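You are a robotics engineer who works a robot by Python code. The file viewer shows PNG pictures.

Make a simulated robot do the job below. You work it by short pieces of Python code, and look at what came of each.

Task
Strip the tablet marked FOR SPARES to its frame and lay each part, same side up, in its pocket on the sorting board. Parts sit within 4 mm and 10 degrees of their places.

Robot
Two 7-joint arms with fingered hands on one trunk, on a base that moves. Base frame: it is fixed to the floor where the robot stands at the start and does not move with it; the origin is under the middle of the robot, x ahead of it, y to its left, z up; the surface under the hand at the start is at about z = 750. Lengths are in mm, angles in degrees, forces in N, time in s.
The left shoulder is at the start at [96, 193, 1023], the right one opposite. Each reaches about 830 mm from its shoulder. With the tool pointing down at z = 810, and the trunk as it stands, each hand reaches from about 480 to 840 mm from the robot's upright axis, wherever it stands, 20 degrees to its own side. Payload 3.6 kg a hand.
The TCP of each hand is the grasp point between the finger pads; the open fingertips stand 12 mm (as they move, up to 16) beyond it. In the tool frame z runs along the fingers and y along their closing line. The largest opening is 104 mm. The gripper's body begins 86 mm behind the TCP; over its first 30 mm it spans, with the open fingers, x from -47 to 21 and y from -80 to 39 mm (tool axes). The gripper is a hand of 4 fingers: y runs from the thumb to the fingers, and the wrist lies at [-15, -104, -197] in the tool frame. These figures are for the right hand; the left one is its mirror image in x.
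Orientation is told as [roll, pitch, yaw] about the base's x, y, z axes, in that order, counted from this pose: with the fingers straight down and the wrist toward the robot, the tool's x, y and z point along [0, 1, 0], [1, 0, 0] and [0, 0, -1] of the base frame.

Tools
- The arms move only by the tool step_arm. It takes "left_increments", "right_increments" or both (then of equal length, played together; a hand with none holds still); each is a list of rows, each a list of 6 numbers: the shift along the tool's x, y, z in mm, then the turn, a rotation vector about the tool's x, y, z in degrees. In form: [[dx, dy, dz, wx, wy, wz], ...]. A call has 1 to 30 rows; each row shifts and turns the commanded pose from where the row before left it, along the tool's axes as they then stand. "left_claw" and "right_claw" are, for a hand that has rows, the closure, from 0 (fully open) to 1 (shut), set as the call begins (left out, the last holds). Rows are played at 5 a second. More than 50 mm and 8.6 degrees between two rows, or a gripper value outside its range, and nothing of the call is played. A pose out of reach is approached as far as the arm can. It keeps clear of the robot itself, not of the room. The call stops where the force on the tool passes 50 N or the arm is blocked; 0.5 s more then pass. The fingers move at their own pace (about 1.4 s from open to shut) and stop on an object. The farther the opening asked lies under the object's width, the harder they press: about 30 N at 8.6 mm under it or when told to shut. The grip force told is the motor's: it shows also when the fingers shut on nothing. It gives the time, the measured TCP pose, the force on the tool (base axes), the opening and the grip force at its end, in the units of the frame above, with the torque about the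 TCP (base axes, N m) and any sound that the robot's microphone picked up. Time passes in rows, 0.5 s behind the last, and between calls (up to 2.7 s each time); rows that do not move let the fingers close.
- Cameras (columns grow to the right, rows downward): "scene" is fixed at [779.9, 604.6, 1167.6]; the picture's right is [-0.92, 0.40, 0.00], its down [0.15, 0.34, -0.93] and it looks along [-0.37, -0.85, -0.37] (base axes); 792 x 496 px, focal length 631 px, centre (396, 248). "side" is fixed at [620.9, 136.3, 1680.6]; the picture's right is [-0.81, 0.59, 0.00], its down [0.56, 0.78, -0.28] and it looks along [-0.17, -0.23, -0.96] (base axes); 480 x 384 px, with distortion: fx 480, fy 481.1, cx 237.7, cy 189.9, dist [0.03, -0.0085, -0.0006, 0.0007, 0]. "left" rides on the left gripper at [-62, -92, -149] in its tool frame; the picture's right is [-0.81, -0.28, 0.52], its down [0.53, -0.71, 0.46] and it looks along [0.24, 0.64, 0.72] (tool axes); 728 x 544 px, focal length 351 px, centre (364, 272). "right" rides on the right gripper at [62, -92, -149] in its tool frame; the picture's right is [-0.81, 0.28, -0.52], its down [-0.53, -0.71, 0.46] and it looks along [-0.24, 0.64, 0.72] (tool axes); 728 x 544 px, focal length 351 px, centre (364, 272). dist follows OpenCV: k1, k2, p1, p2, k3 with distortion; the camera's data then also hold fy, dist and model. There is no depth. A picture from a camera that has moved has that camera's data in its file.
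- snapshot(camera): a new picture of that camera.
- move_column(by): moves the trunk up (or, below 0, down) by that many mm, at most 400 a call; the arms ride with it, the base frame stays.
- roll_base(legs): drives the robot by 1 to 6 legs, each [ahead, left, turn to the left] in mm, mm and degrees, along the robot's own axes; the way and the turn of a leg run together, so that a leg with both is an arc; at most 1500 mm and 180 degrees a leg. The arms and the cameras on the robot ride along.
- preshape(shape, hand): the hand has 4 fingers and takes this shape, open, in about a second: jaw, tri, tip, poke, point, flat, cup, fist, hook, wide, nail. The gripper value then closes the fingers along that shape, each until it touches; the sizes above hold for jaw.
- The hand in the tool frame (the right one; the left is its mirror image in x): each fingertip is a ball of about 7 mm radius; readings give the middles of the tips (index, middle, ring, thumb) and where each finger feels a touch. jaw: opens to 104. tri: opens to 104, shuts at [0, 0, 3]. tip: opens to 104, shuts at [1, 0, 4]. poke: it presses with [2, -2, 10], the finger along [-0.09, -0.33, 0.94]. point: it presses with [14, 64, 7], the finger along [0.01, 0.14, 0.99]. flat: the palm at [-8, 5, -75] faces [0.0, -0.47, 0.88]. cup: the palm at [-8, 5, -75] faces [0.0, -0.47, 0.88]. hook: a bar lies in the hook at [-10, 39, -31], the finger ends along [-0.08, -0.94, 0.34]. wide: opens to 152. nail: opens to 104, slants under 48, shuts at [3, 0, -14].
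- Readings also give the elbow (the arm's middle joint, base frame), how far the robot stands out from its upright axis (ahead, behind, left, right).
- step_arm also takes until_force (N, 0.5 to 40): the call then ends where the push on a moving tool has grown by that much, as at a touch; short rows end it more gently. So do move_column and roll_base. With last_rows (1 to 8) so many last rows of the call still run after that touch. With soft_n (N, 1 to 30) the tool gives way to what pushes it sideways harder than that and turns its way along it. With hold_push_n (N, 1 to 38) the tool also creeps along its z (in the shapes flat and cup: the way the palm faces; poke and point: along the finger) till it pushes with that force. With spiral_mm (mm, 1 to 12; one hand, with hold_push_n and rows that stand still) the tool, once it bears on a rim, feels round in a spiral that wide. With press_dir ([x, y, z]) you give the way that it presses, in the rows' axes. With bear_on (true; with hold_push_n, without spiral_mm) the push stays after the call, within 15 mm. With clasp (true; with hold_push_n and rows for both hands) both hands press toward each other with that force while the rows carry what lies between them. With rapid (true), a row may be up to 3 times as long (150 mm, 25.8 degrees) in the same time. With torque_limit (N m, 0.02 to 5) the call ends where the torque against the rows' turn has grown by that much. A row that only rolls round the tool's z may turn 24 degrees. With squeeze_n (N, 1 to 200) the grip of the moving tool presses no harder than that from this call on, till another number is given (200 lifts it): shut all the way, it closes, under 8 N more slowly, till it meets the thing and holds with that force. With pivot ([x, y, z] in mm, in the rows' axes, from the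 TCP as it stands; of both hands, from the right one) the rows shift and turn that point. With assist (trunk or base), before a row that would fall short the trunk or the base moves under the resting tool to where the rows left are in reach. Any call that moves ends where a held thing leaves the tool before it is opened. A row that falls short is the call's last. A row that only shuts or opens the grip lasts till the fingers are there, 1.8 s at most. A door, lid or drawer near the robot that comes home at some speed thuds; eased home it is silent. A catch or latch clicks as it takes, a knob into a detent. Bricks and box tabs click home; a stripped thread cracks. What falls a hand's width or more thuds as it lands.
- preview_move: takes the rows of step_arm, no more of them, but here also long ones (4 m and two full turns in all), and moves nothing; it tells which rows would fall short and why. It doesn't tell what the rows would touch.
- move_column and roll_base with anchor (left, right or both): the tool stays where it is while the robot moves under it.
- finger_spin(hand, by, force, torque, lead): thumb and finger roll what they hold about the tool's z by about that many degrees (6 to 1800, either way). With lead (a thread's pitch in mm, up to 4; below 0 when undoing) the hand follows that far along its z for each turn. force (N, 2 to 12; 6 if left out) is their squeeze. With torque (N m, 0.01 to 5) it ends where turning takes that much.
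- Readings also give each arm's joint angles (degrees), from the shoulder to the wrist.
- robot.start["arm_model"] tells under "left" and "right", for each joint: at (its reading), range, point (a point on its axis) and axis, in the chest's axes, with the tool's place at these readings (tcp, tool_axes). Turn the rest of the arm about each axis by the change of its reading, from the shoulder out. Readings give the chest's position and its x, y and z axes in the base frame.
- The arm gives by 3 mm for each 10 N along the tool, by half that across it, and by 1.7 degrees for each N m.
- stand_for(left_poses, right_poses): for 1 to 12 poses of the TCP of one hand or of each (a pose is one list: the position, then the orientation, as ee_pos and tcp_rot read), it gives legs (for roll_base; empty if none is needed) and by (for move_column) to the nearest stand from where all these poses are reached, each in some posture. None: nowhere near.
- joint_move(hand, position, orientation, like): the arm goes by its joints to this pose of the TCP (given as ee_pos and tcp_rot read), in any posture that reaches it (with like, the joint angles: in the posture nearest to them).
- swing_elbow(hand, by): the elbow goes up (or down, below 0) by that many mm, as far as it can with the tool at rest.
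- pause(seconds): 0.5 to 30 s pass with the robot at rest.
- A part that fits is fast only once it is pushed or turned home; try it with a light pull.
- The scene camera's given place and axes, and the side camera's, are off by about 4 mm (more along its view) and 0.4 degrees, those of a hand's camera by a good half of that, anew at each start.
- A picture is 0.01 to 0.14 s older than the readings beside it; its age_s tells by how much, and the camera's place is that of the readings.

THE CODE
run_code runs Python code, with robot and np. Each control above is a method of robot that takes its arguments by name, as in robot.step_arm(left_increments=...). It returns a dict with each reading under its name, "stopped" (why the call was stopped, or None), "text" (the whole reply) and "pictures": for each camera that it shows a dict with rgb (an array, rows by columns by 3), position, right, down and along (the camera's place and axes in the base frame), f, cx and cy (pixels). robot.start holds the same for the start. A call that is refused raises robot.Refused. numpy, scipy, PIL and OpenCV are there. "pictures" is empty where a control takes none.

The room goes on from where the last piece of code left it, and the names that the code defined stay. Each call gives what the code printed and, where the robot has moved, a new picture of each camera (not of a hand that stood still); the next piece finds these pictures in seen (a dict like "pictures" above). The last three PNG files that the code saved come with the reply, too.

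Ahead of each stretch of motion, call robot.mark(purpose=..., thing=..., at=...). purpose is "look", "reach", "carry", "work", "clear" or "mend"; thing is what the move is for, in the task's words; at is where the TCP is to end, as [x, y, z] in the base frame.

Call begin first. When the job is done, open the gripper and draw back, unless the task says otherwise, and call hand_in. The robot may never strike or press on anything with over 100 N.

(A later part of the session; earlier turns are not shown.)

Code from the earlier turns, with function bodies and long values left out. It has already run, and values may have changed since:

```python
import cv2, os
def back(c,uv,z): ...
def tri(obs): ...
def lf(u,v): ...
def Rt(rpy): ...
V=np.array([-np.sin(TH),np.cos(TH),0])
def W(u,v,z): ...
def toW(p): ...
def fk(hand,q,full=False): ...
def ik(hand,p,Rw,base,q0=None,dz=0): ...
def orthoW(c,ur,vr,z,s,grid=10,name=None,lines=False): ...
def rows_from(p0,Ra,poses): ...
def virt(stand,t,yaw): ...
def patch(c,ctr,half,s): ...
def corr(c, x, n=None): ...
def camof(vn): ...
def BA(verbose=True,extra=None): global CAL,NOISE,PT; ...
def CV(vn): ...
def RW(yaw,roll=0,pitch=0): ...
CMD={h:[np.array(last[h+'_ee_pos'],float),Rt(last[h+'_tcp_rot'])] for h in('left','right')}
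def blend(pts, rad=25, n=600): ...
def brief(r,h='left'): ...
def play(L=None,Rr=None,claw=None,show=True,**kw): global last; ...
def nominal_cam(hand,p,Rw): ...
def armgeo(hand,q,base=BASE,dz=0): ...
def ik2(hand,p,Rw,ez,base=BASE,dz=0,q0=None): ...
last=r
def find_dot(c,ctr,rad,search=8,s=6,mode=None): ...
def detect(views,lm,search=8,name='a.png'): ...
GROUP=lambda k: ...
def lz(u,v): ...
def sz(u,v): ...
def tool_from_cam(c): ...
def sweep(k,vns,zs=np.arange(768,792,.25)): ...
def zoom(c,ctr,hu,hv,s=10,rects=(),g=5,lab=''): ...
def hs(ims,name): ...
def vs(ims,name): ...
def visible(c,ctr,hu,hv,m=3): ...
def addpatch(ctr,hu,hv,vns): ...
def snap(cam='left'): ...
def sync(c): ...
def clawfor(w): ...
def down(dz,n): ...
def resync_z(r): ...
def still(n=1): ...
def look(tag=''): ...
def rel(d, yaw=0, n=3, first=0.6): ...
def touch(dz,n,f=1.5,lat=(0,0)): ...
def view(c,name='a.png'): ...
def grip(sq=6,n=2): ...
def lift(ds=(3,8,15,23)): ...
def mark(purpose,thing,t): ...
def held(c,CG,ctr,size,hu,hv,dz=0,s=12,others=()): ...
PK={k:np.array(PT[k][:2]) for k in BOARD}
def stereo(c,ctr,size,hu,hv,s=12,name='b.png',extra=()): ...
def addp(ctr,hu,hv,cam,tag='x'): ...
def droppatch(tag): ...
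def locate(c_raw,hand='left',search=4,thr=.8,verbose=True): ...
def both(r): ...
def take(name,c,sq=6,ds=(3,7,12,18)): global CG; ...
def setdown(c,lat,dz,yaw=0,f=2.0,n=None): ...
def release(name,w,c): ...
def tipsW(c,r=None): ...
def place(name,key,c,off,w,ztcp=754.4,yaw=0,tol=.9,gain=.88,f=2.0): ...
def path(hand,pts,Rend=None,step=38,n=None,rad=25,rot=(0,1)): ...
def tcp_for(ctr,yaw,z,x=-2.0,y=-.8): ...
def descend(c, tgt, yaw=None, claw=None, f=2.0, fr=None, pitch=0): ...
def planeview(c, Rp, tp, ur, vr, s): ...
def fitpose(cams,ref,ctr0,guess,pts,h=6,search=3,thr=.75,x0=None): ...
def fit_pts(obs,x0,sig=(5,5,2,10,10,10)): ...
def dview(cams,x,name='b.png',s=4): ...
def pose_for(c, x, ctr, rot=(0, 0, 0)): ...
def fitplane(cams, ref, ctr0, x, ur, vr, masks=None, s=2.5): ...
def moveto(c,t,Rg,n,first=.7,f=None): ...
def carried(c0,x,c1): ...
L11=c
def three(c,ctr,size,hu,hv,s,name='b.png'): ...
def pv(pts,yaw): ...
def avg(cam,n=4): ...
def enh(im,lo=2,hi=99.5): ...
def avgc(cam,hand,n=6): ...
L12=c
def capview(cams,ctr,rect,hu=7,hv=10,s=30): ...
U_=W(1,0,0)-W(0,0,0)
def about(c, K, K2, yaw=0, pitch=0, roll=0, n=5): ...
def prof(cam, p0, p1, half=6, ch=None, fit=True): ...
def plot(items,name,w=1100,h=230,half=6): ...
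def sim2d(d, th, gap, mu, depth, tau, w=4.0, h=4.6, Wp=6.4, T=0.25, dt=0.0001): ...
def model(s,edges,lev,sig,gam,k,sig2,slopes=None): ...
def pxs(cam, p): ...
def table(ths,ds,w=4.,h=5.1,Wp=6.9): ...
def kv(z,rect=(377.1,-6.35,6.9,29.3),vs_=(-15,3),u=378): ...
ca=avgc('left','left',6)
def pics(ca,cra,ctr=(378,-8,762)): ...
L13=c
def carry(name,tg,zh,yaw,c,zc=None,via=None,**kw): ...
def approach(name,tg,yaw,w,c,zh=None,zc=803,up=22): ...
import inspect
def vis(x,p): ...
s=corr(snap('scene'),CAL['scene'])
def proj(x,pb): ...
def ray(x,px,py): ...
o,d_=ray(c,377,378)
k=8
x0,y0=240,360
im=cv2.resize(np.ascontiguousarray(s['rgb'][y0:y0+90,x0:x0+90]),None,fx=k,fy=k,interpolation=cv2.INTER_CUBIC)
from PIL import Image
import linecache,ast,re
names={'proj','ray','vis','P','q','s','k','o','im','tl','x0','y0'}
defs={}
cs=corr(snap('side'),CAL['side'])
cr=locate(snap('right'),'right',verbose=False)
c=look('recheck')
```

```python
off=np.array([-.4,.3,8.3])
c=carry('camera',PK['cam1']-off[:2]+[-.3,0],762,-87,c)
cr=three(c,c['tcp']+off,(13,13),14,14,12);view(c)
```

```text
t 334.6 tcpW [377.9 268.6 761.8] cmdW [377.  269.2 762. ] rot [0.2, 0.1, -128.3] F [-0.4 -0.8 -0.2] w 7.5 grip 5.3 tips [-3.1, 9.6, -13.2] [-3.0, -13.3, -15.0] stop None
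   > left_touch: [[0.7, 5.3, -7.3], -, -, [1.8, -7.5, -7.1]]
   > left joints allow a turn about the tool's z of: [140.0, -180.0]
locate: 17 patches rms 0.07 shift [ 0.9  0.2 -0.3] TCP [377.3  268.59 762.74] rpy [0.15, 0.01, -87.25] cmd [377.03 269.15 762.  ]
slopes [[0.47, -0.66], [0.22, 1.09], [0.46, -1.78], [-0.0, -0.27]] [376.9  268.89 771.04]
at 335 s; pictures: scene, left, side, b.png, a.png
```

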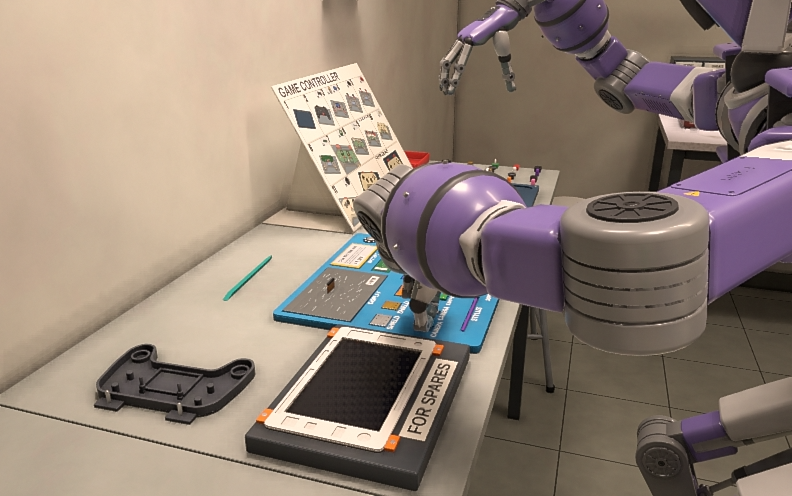

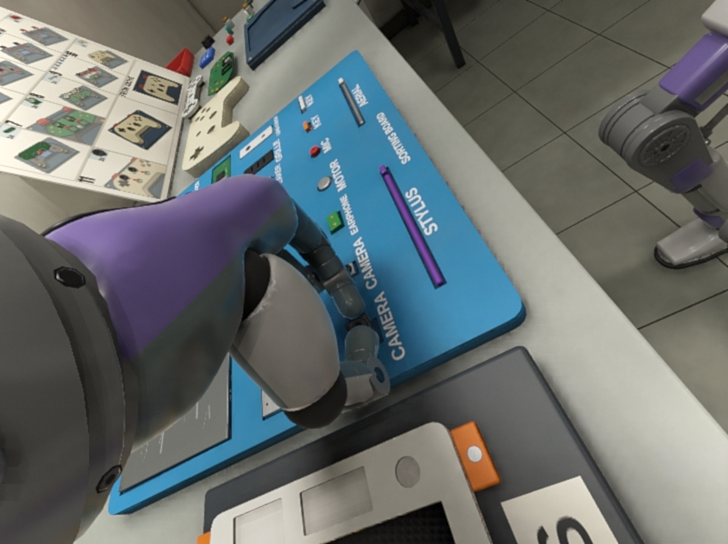

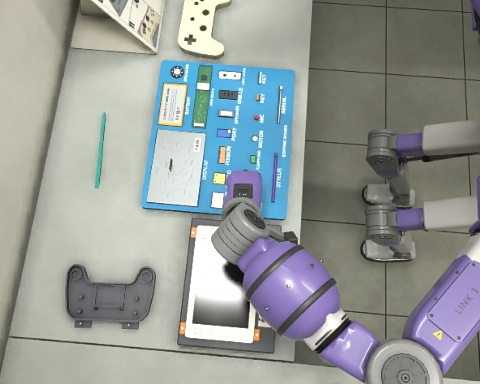

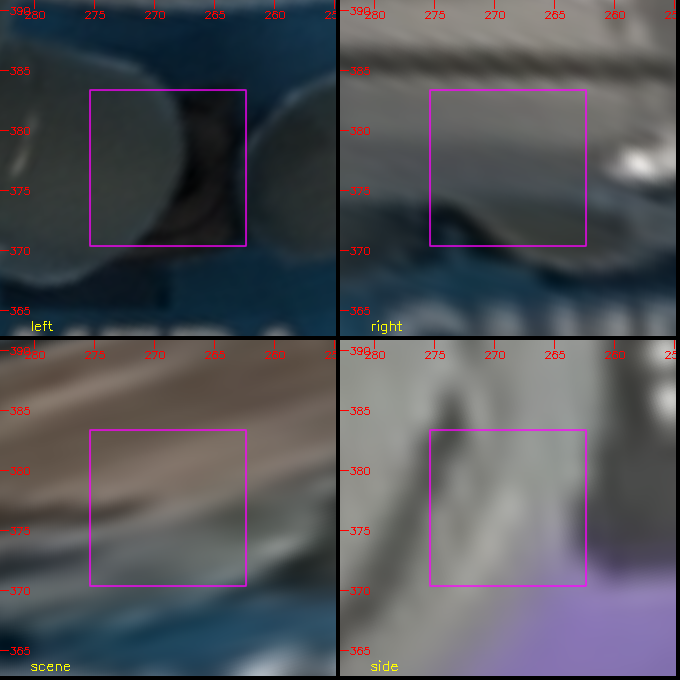

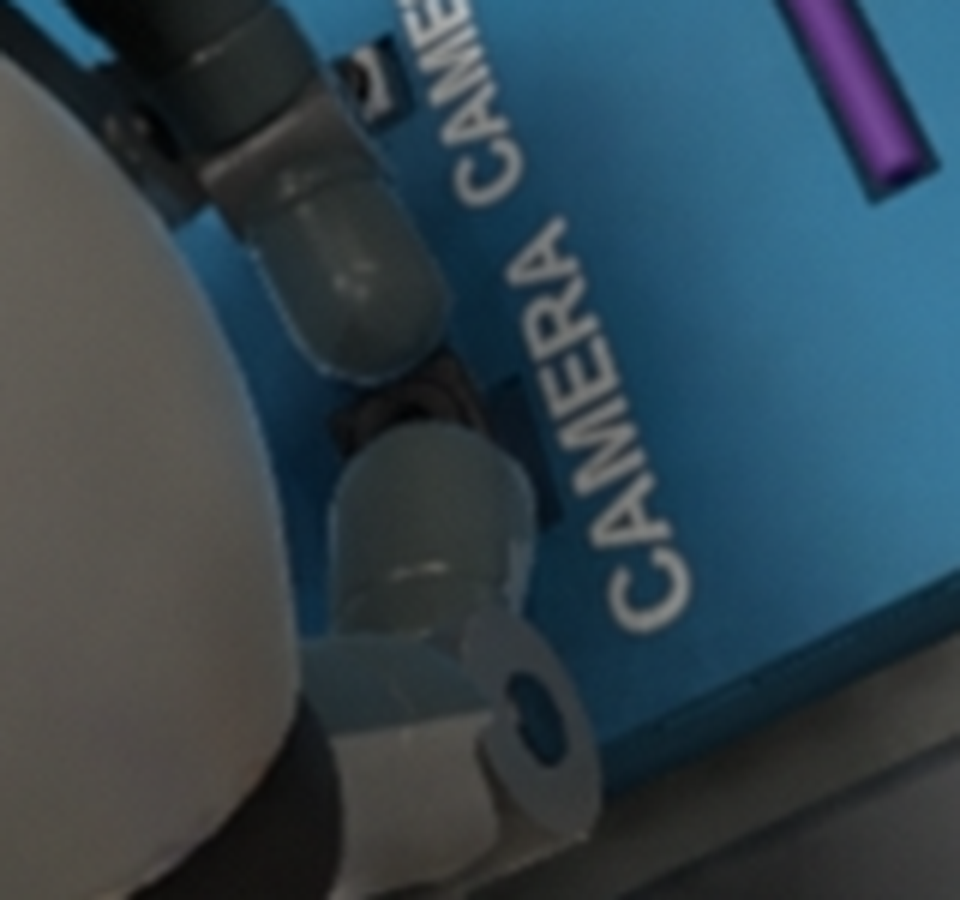

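```python
off=np.array([-.3,1.0,8.3])
c=place('camera','cam1',c,off,13.5,755.0,0,.8,1.0)
cr=three(c,(*PK['cam1'],762.7),(13,13),14,14,12);view(c)
```

```text
t 337.3 tcpW [376.4 268.1 758. ] cmdW [377.  269.  753.9] rot [0.2, 0.1, -128.3] F [-0.  -0.1  0.4] w 7.8 grip 5.8 tips [-2.8, 11.4, -12.7] [-3.0, -13.3, -15.0] stop stopped in row 11 (left hand): the force on the tool changed by as much as was asked; the commanded pose now lies on the row's line, as far along as the tool got
   > left_touch: [[-0.3, 6.0, -8.3], -, -, [0.9, -7.2, -7.9]]
   > left joints allow a turn about the tool's z of: [140.0, -180.0]
   > stopped in row 11 (left hand): the force on the tool changed by as much as was asked; the commanded pose now lies on the row's line, as far along as the tool got
locate: 15 patches rms 0.08 shift [ 1.63 -0.54 -0.56] TCP [376.96 268.11 757.5 ] rpy [0.14, -0.01, -87.29] cmd [376.96 269.01 753.86]
err [-0.26 -0.34]
NOT RELEASED
slopes [[0.46, -0.64], [0.22, 1.07], [0.45, -1.74], [-0.0, -0.26]] [376.93 269.45 762.7 ]
at 337 s; pictures: scene, left, side, b.png, a.png
```

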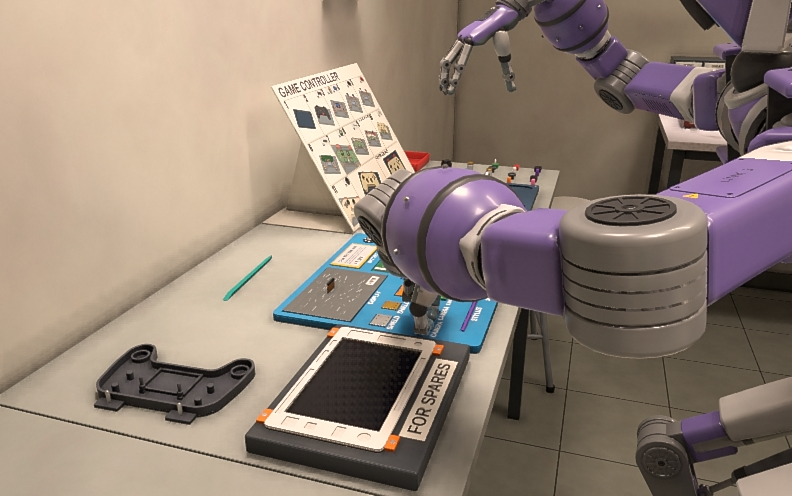

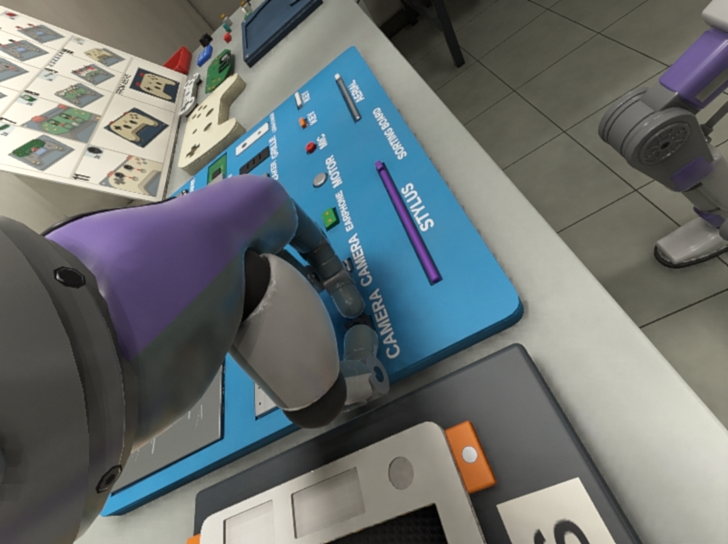

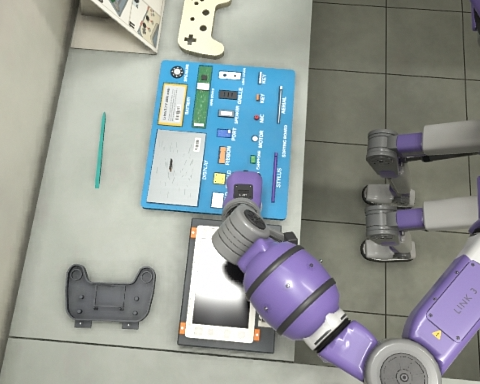

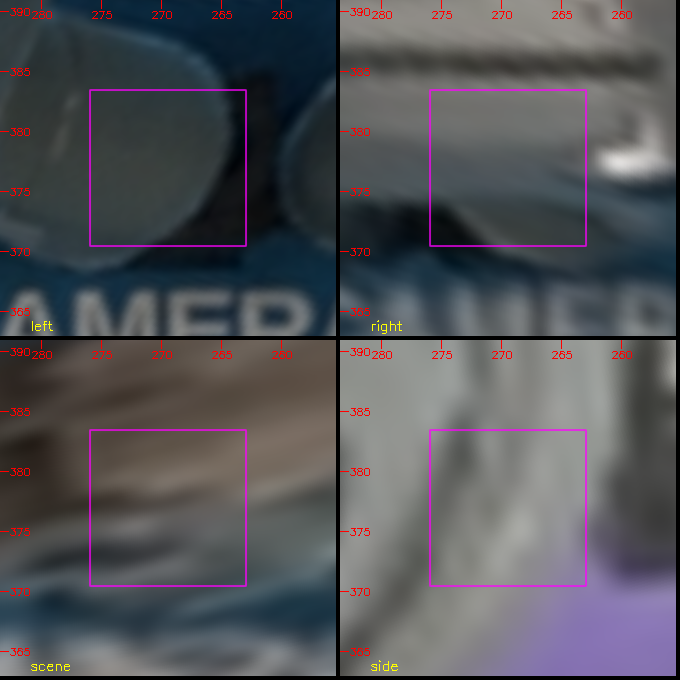

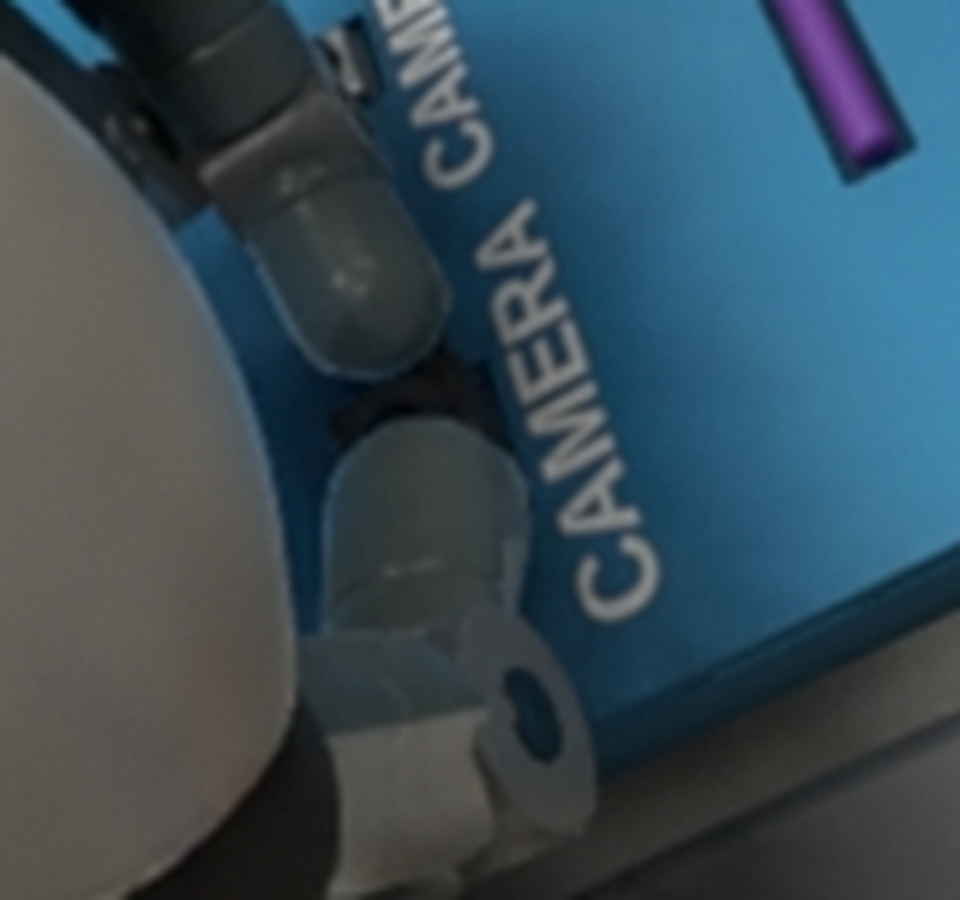

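```python
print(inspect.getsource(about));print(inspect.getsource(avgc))
print(last['text'].split('right_ee_pos')[0])
ca=avgc(c,'left',8) if True else c
def br(im,g=3.0): return np.clip(255*(im/255.*g)**.7,0,255).astype(np.uint8)
ca2=dict(ca);ca2['rgb']=br(np.asarray(ca['rgb'],float))
hs([zoom(ca2,(*PK['cam1'],760.9),12,14,16,[(*PK['cam1'],15,15)],lab='rim level'),zoom(ca2,(*PK['cam1'],765.8),12,14,16,[(*PK['cam1'],13,13)],lab='top level')],'b.png')
```

```text
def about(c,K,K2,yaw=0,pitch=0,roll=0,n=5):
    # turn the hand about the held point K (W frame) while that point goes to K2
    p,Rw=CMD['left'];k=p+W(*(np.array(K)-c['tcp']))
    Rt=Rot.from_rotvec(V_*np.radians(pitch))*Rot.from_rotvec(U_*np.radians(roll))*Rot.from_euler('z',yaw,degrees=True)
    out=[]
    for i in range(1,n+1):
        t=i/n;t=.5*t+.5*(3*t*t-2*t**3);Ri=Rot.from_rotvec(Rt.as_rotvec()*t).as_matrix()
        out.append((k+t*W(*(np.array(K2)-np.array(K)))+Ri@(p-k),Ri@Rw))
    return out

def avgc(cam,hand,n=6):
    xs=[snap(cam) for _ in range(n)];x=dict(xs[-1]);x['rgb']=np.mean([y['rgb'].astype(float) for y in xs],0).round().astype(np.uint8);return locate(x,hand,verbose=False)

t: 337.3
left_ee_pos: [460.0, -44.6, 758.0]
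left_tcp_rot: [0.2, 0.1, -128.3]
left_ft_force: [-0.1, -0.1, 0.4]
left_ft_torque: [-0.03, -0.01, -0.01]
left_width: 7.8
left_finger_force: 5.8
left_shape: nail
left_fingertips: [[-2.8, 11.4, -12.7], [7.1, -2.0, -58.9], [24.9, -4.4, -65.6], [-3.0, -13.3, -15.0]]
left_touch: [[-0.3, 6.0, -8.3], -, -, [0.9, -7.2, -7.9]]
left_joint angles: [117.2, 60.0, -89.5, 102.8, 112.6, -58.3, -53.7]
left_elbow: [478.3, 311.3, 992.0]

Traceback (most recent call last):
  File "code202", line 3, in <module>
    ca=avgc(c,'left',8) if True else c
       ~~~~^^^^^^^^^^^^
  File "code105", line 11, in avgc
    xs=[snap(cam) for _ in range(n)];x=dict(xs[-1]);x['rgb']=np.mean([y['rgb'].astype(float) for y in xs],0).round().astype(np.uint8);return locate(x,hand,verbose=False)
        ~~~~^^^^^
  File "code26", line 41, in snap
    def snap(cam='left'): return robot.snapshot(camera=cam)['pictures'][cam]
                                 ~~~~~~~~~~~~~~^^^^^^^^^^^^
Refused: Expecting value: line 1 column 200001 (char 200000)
at 337 s; pictures: none, as the robot has not moved
```

```python
V_=W(0,1,0)-W(0,0,0);print(V_,V,U_)
ca=avgc('left','left',8)
def br_(im,g=3.0): return np.clip(255*(im/255.*g)**.7,0,255).astype(np.uint8)
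ca2=dict(ca);ca2['rgb']=br_(np.asarray(ca['rgb'],float))
cb=avgc('right','right',6);cb2=dict(cb);cb2['rgb']=br_(np.asarray(cb['rgb'],float),2)
vs([hs([zoom(ca2,(*PK['cam1'],760.9),12,14,16,[(*PK['cam1'],15,15)],lab='rim level'),zoom(ca2,(*PK['cam1'],765.8),12,14,16,[(*PK['cam1'],13,13)],lab='top level')],None),zoom(cb2,(377,295,770),18,56,8,[],lab='right')],'b.png')
```

```text
[0.65605903 0.75470958 0.        ] [0.65605903 0.75470958 0.        ] [ 0.75470958 -0.65605903  0.        ]
at 337 s; pictures: b.png
```

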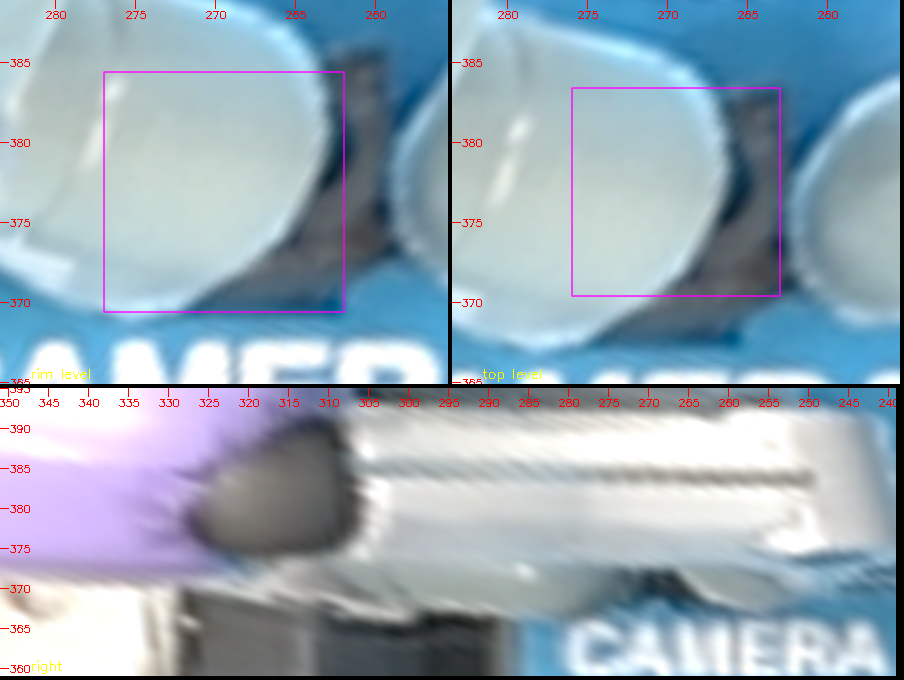

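```python
sync(c);mark('carry','camera',(377.2,268.9,755))
K=c['tcp']+np.array([-.3,.9,8.3])
L1=about(c,K,K+[.1,1.0,.3],roll=2.5,n=2)
p,Rw=L1[-1];L=L1+[(p+W(0,0,-z),Rw) for z in (.8,1.6,2.3,2.9)]
r=play(L,until_force=2.0);c=look('cam1 down');print(r['text'].split('left_joint')[0])
ca=avgc('left','left',6);ca2=dict(ca);ca2['rgb']=br_(np.asarray(ca['rgb'],float))
Kn=toW(W(*c['tcp'])+c['R']@np.array([-.3,-.9,-8.3]));print(Kn)
hs([zoom(ca2,(*PK['cam1'],760.9),12,14,16,[(*PK['cam1'],15,15)],lab='rim level'),zoom(ca2,(*PK['cam1'],Kn[2]),12,14,16,[(*PK['cam1'],13,13)],lab='top level')],'b.png')
```

```text
t 338.7 tcpW [377.5 269.3 755.2] cmdW [377.1 269.5 754.9] rot [0.0, 2.4, -128.2] F [ 0.6 -0.7  0.6] w 8.2 grip 5.9 tips [-2.8, 10.8, -14.0] [-3.0, -13.3, -15.0] stop None
   > left_touch: [[1.0, 6.7, -7.8], -, -, [1.2, -6.3, -8.7]]
   > left joints allow a turn about the tool's z of: [150.0, -180.0]
locate: 17 patches rms 0.07 shift [ 0.84 -0.23 -0.9 ] TCP [377.54 270.17 755.32] rpy [0.01, 2.37, -87.21] cmd [377.06 269.47 754.86]
t: 338.7
left_ee_pos: [461.6, -44.4, 755.2]
left_tcp_rot: [0.0, 2.4, -128.2]
left_ft_force: [0.0, -0.9, 0.6]
left_ft_torque: [-0.02, 0.02, -0.02]
left_width: 8.2
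left_finger_force: 5.9
left_shape: nail
left_fingertips: [[-2.8, 10.8, -14.0], [7.1, -2.0, -58.9], [24.9, -4.4, -65.6], [-3.0, -13.3, -15.0]]
left_touch: [[1.0, 6.7, -7.8], -, -, [1.2, -6.3, -8.7]]

[377.20958692 270.70882223 763.64890946]
at 339 s; pictures: scene, side, b.png
```

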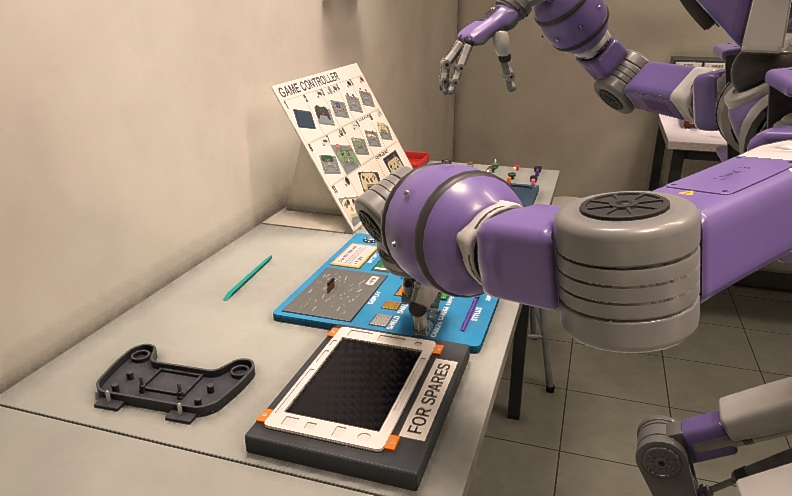

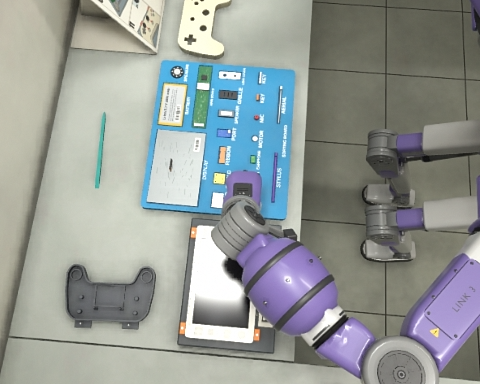

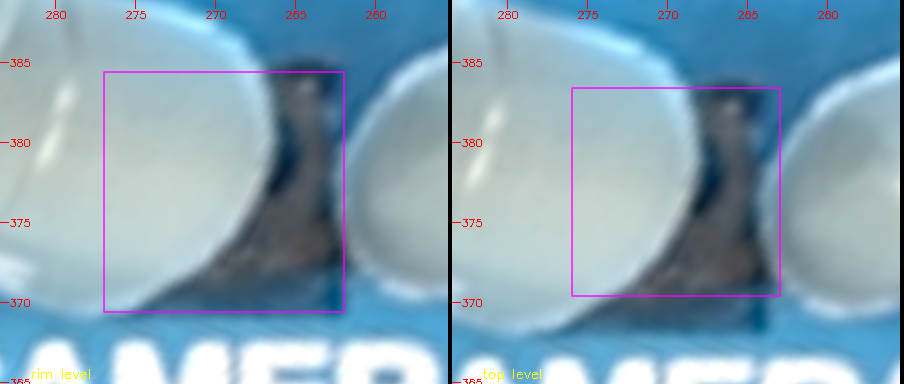

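```python
c=release('camera',13.5,c)
ca=avgc('left','left',6);ca2=dict(ca);ca2['rgb']=br_(np.asarray(ca['rgb'],float))
hs([zoom(ca2,(*PK['cam1'],760.9),12,14,16,[(*PK['cam1'],15,15)],lab='rim level'),zoom(ca2,(*PK['cam1'],762.7),12,14,16,[(*PK['cam1'],13,13)],lab='top level')],'b.png')
```

```text
t 339.8 tcpW [376.6 268.8 755.6] cmdW [377.1 269.5 754.9] rot [0.1, 2.5, -128.3] F [ 0.1 -3.2  2.5] w 14.3 grip 0.1 tips [-2.4, 12.6, -13.8] [-2.5, -14.6, -15.0] stop None
   > left_mean force: [-0.94, -1.09, 1.53]
   > left_touch: [[-6.3, 16.8, -7.1], -, -, [-0.2, -42.6, -16.3]]
   > left joints allow a turn about the tool's z of: [150.0, -180.0]
locate: 17 patches rms 0.08 shift [ 1.03  0.3  -0.11] TCP [377.5  269.13 755.05] rpy [-0.03, 2.52, -87.3] cmd [377.06 269.47 754.86]
at 340 s; pictures: scene, left, side, b.png
```

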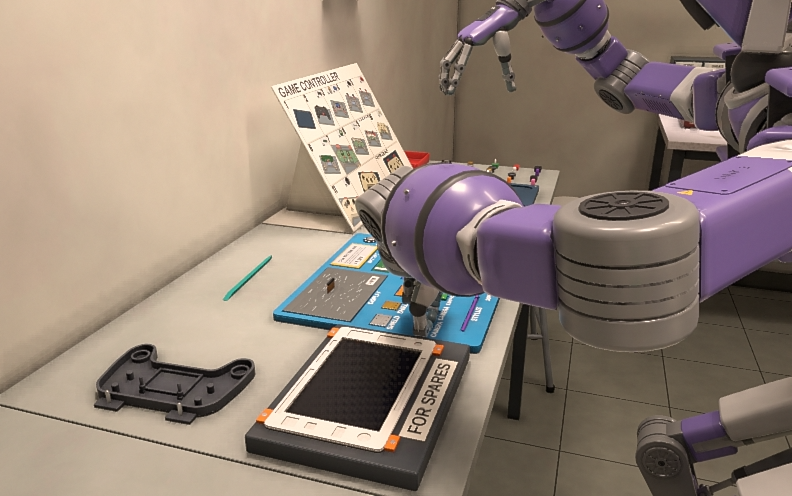

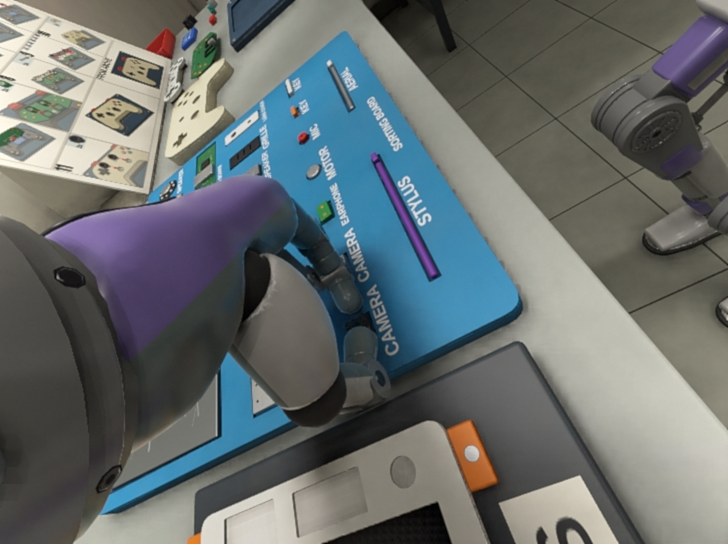

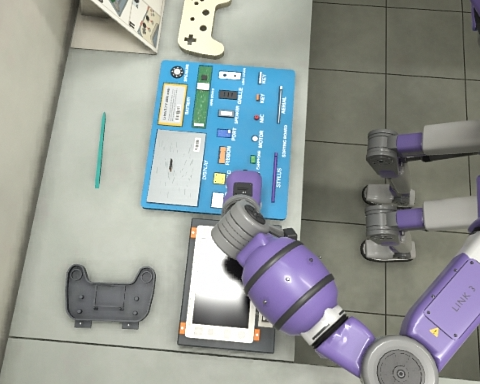

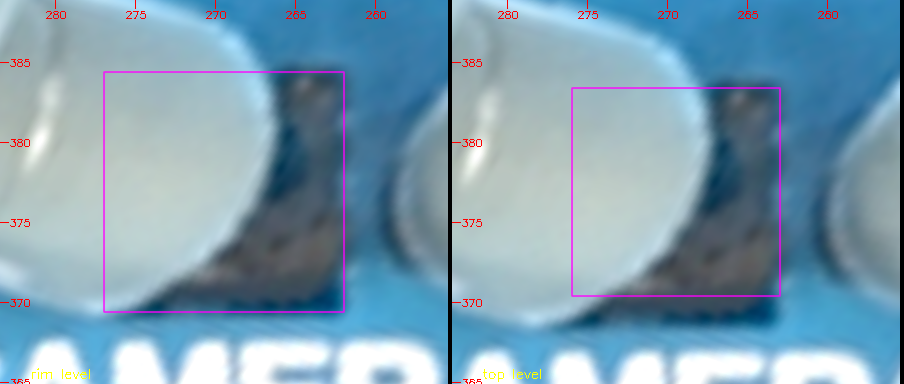

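```python
sync(c);p=c['tcp'];end=(335,400,880);mark('clear','camera',end)
L=[(W(p[0],p[1]-.3,p[2]+dz),c['R']) for dz in (4,12,26,44)]
L2=None
sv=[CMD['left'][0].copy(),CMD['left'][1].copy()]
CMD['left']=[L[-1][0].copy(),L[-1][1].copy()]
L2=path('left',[W(p[0]-5,p[1]+15,p[2]+80),W(*end)],RW(-80),rad=30)
CMD['left']=sv
t=robot.preview_move(left_increments=rows_from(*CMD['left'],L+L2))['text'];print(t)
if 'every row' in t:
    r=play(L);r=play(L2,claw=0.0)
    c=look('end')
```

```text
every row is in reach
left fingertips at the last pose, as now bent (base frame): [[506.0, 74.0, 893.0], [523.0, 82.0, 938.0], [539.0, 75.0, 945.0], [520.0, 97.0, 895.0]]
t 341.2 tcpW [376.6 270.5 800.1] cmdW [377.5 268.8 799.1] rot [0.0, 2.2, -128.3] F [ 0.4 -0.6 -0.8] w 15.0 grip 0.1 tips [-2.8, 14.8, -13.7] [-2.8, -15.4, -15.5] stop None
   > left joints allow a turn about the tool's z of: [150.0, -190.0]
t 343.4 tcpW [332.6 401.1 879.9] cmdW [335. 400. 880.] rot [-0.1, -0.2, -121.2] F [ 0.3 -0.  -0.2] w 93.6 grip 0.1 tips [-0.3, 54.8, 3.4] [1.0, -59.4, 0.6] stop None
   > left joints allow a turn about the tool's z of: [130.0, -200.0]
locate: 32 patches rms 0.06 shift [0.96 1.06 0.4 ] TCP [333.15 401.89 879.48] rpy [-0.16, -0.16, -80.07] cmd [335. 400. 880.]
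at 344 s; pictures: scene, left, side
```

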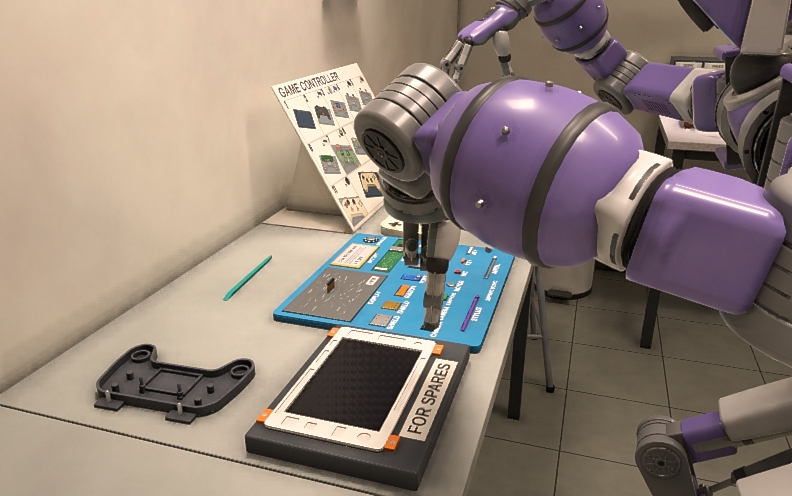

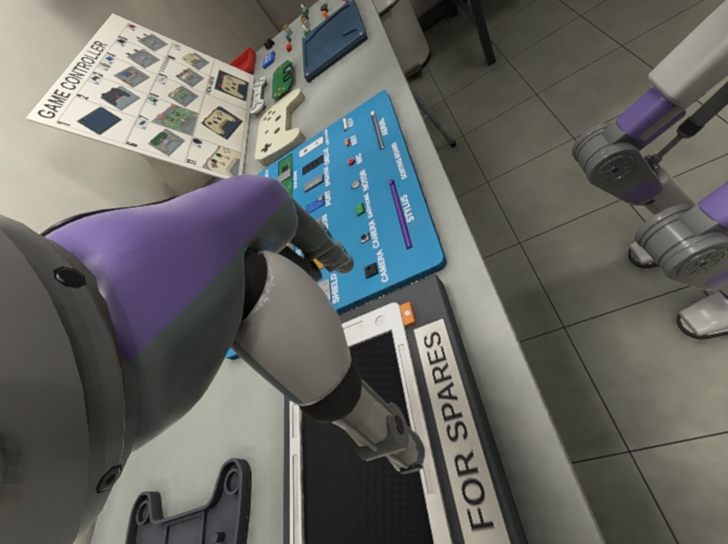

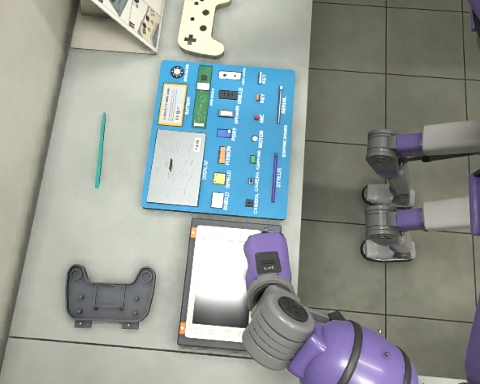

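```python
cr=avgc('right','right',8);cl=avgc('left','left',8)
xs=[snap('scene') for _ in range(6)];sc=dict(xs[-1]);sc['rgb']=np.mean([y['rgb'].astype(float) for y in xs],0).round().astype(np.uint8);sc=corr(sc,CAL['scene'])
Image.fromarray(zoom(cr,(445,130,761.5),150,172,4.2,[],g=20,lab='right')).save('a.png')
SZ={'cam1':((13,13),762.7),'cam2':((9,9),762.7),'ear':((9,14),764.1),'motor':((10.5,),763.3),'mic':((8.8,),763.9)}
rows=[]
for x,n in ((cl,'left'),(cr,'right')):
    rows.append(hs([zoom(x,(*PK[k],z),12,12,10,[(*PK[k],*sz)],lab=n+' '+k) for k,(sz,z) in SZ.items()],None))
vs(rows,'b.png')
Image.fromarray(zoom(sc,(412,428,775.8),80,120,5,[],g=20,lab='scene')).save('c.png')
```

```text
at 349 s; pictures: a.png, b.png, c.png
```

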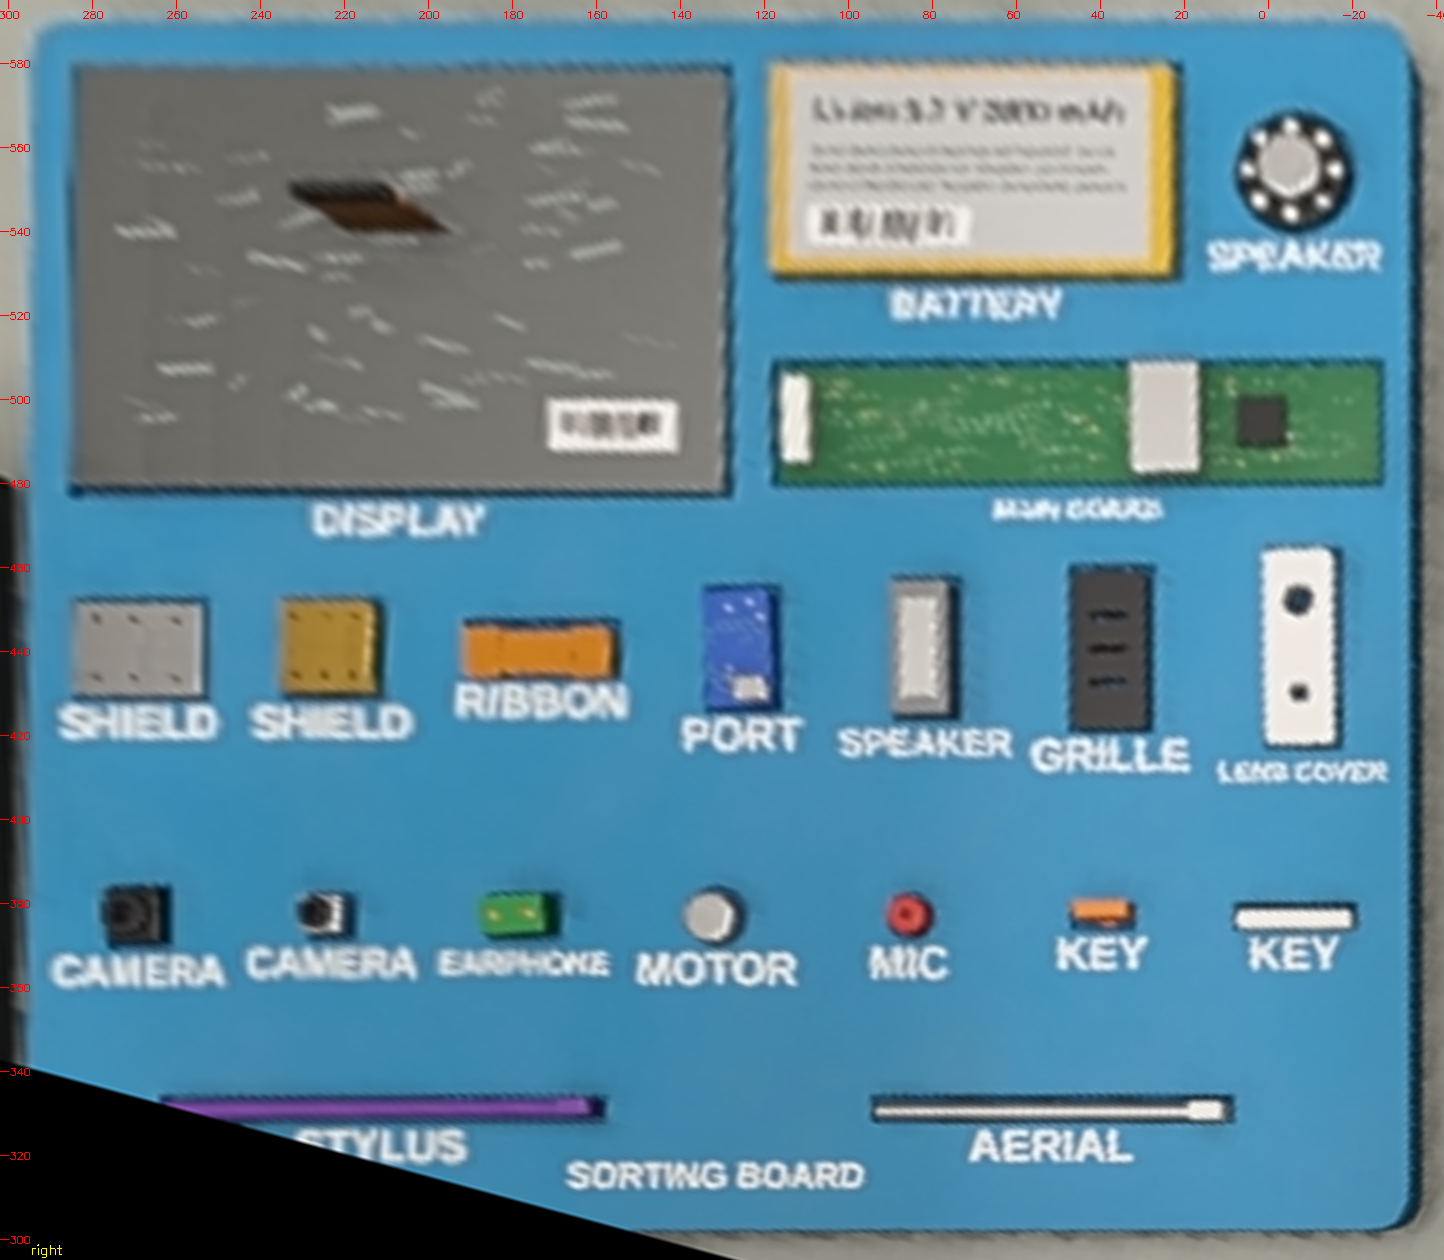

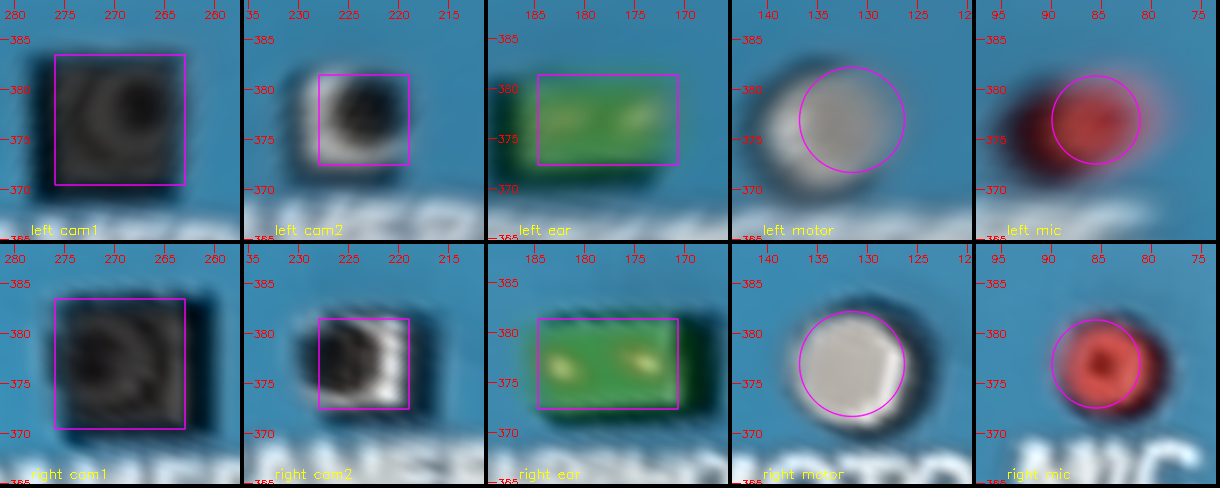

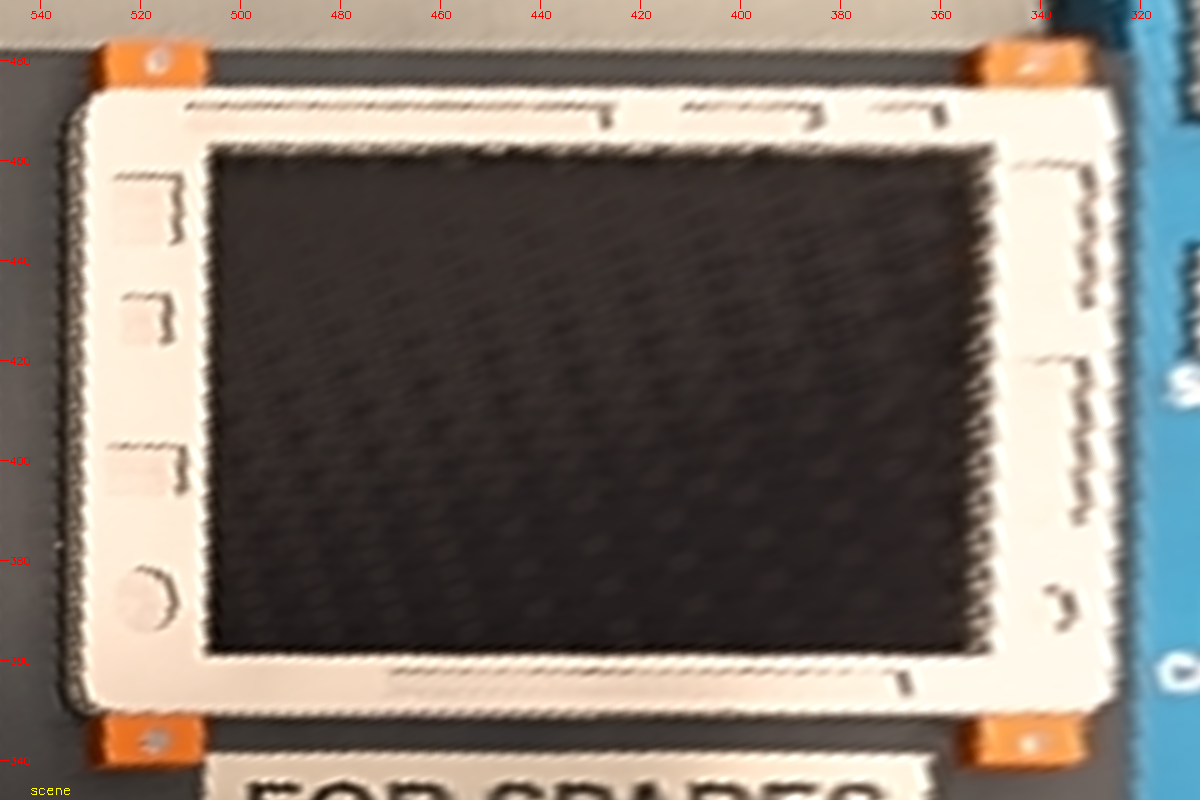

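```python
xs=[snap('side') for _ in range(6)];sd=dict(xs[-1]);sd['rgb']=np.mean([y['rgb'].astype(float) for y in xs],0).round().astype(np.uint8);sd=corr(sd,CAL['side'])
near=[h for h in ()]
vs([hs([zoom(x,(377,17,763.5),9,42,8,[(377.0,39.7,4,14),(377.1,-6.2,4,28)],g=10,lab=n),zoom(x,(331,22,762),9,20,8,[],g=10,lab=n),zoom(x,(331,170,762),9,20,8,[],g=10,lab=n)],None) for x,n in ((cr,'right'),(cl,'left'),(sd,'side'),(sc,'scene'))],'a.png')
Image.fromarray(zoom(sd,(445,130,761.5),150,172,3,[],g=20,lab='side')).save('b.png')
s0=robot.start['pictures']['scene']['rgb'];Image.fromarray(np.vstack([s0,sc['rgb']])).save('c.png')
```

```text
at 351 s; pictures: a.png, b.png, c.png
```

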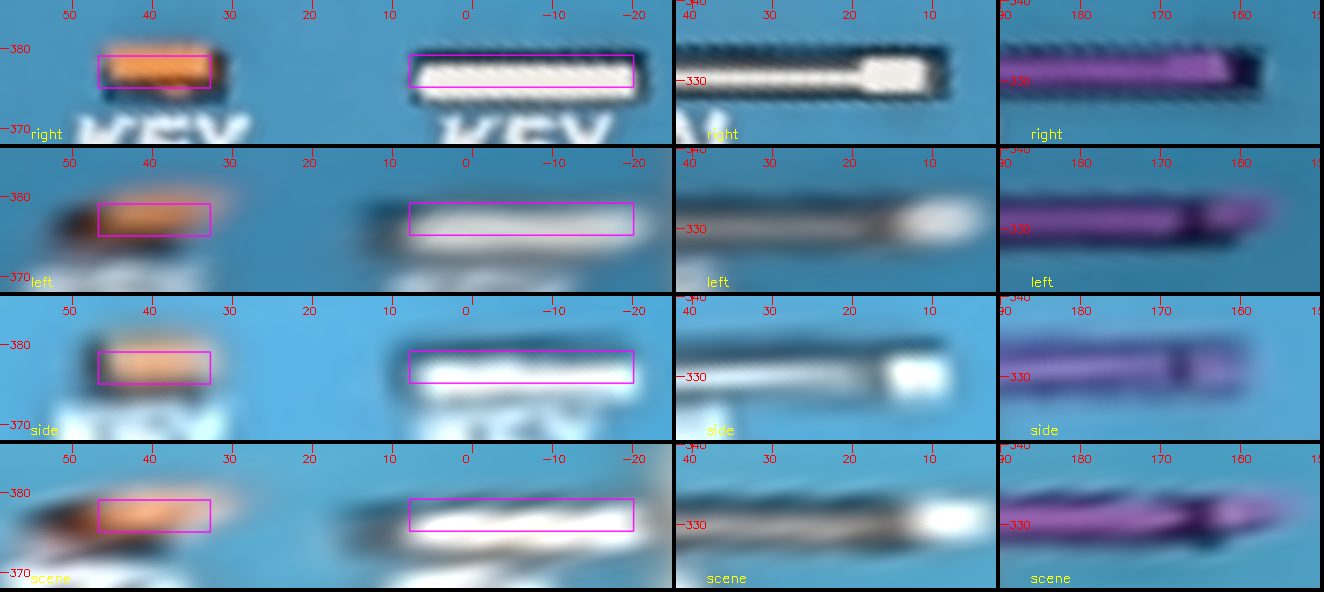

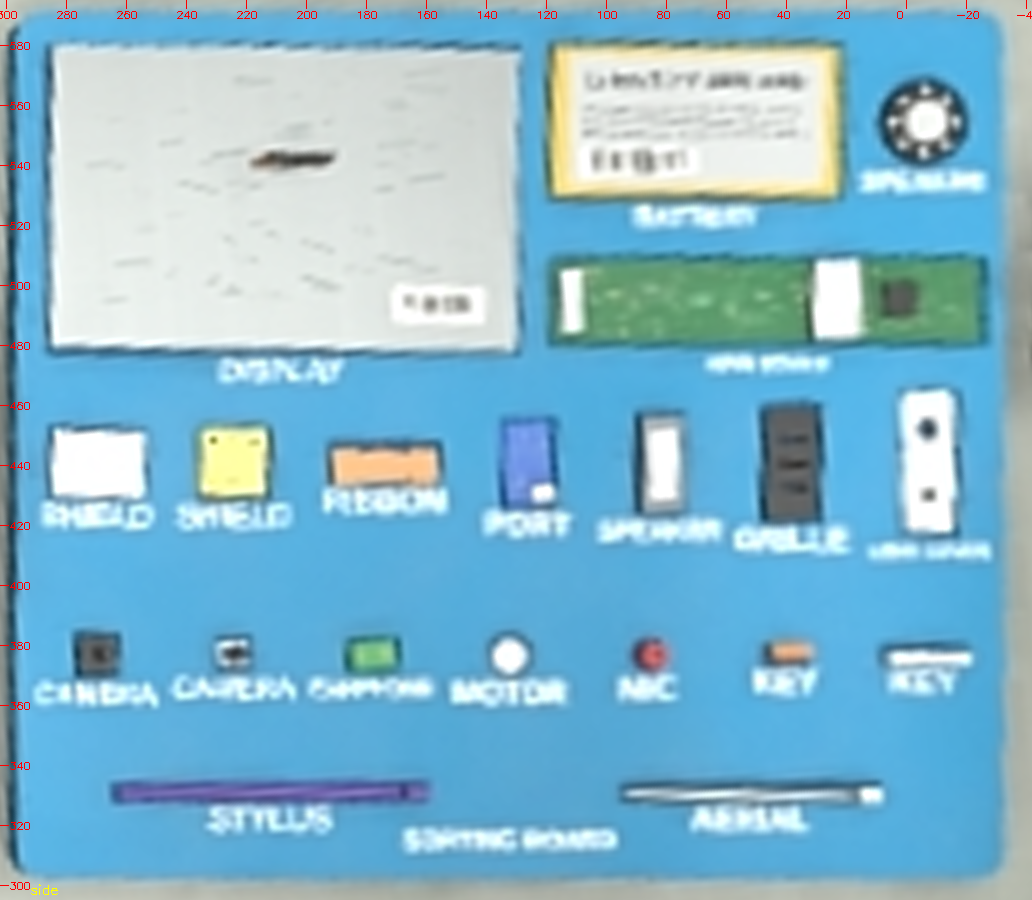

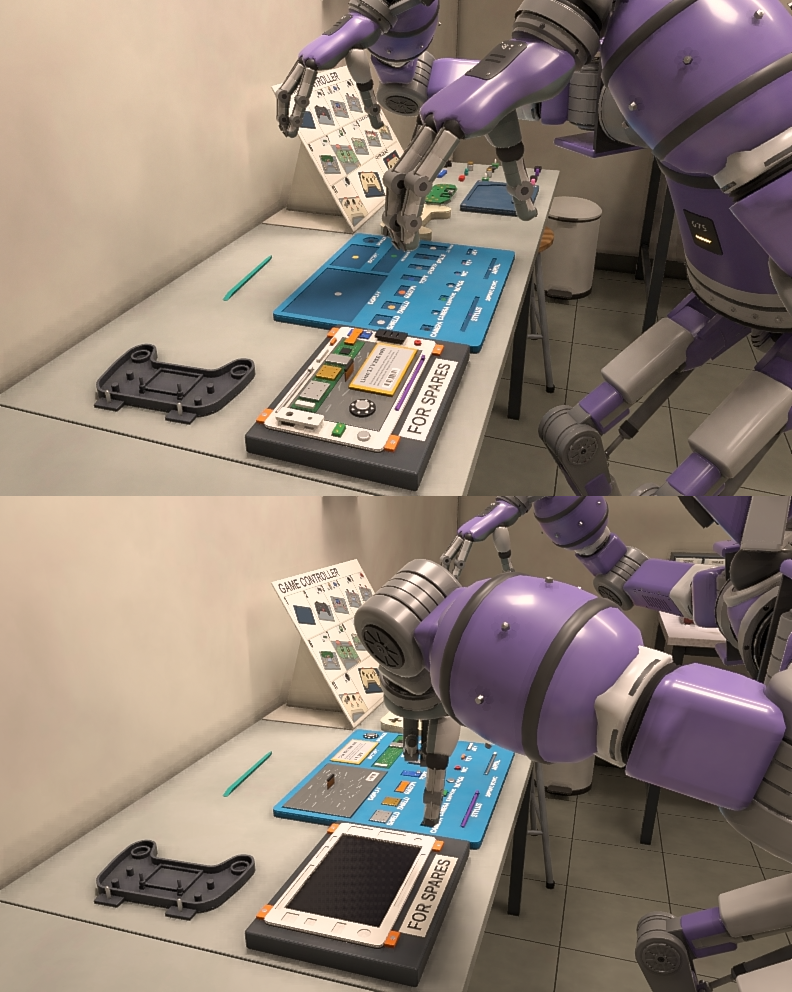

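Request:
hand_in()

```text
Handed in.
```

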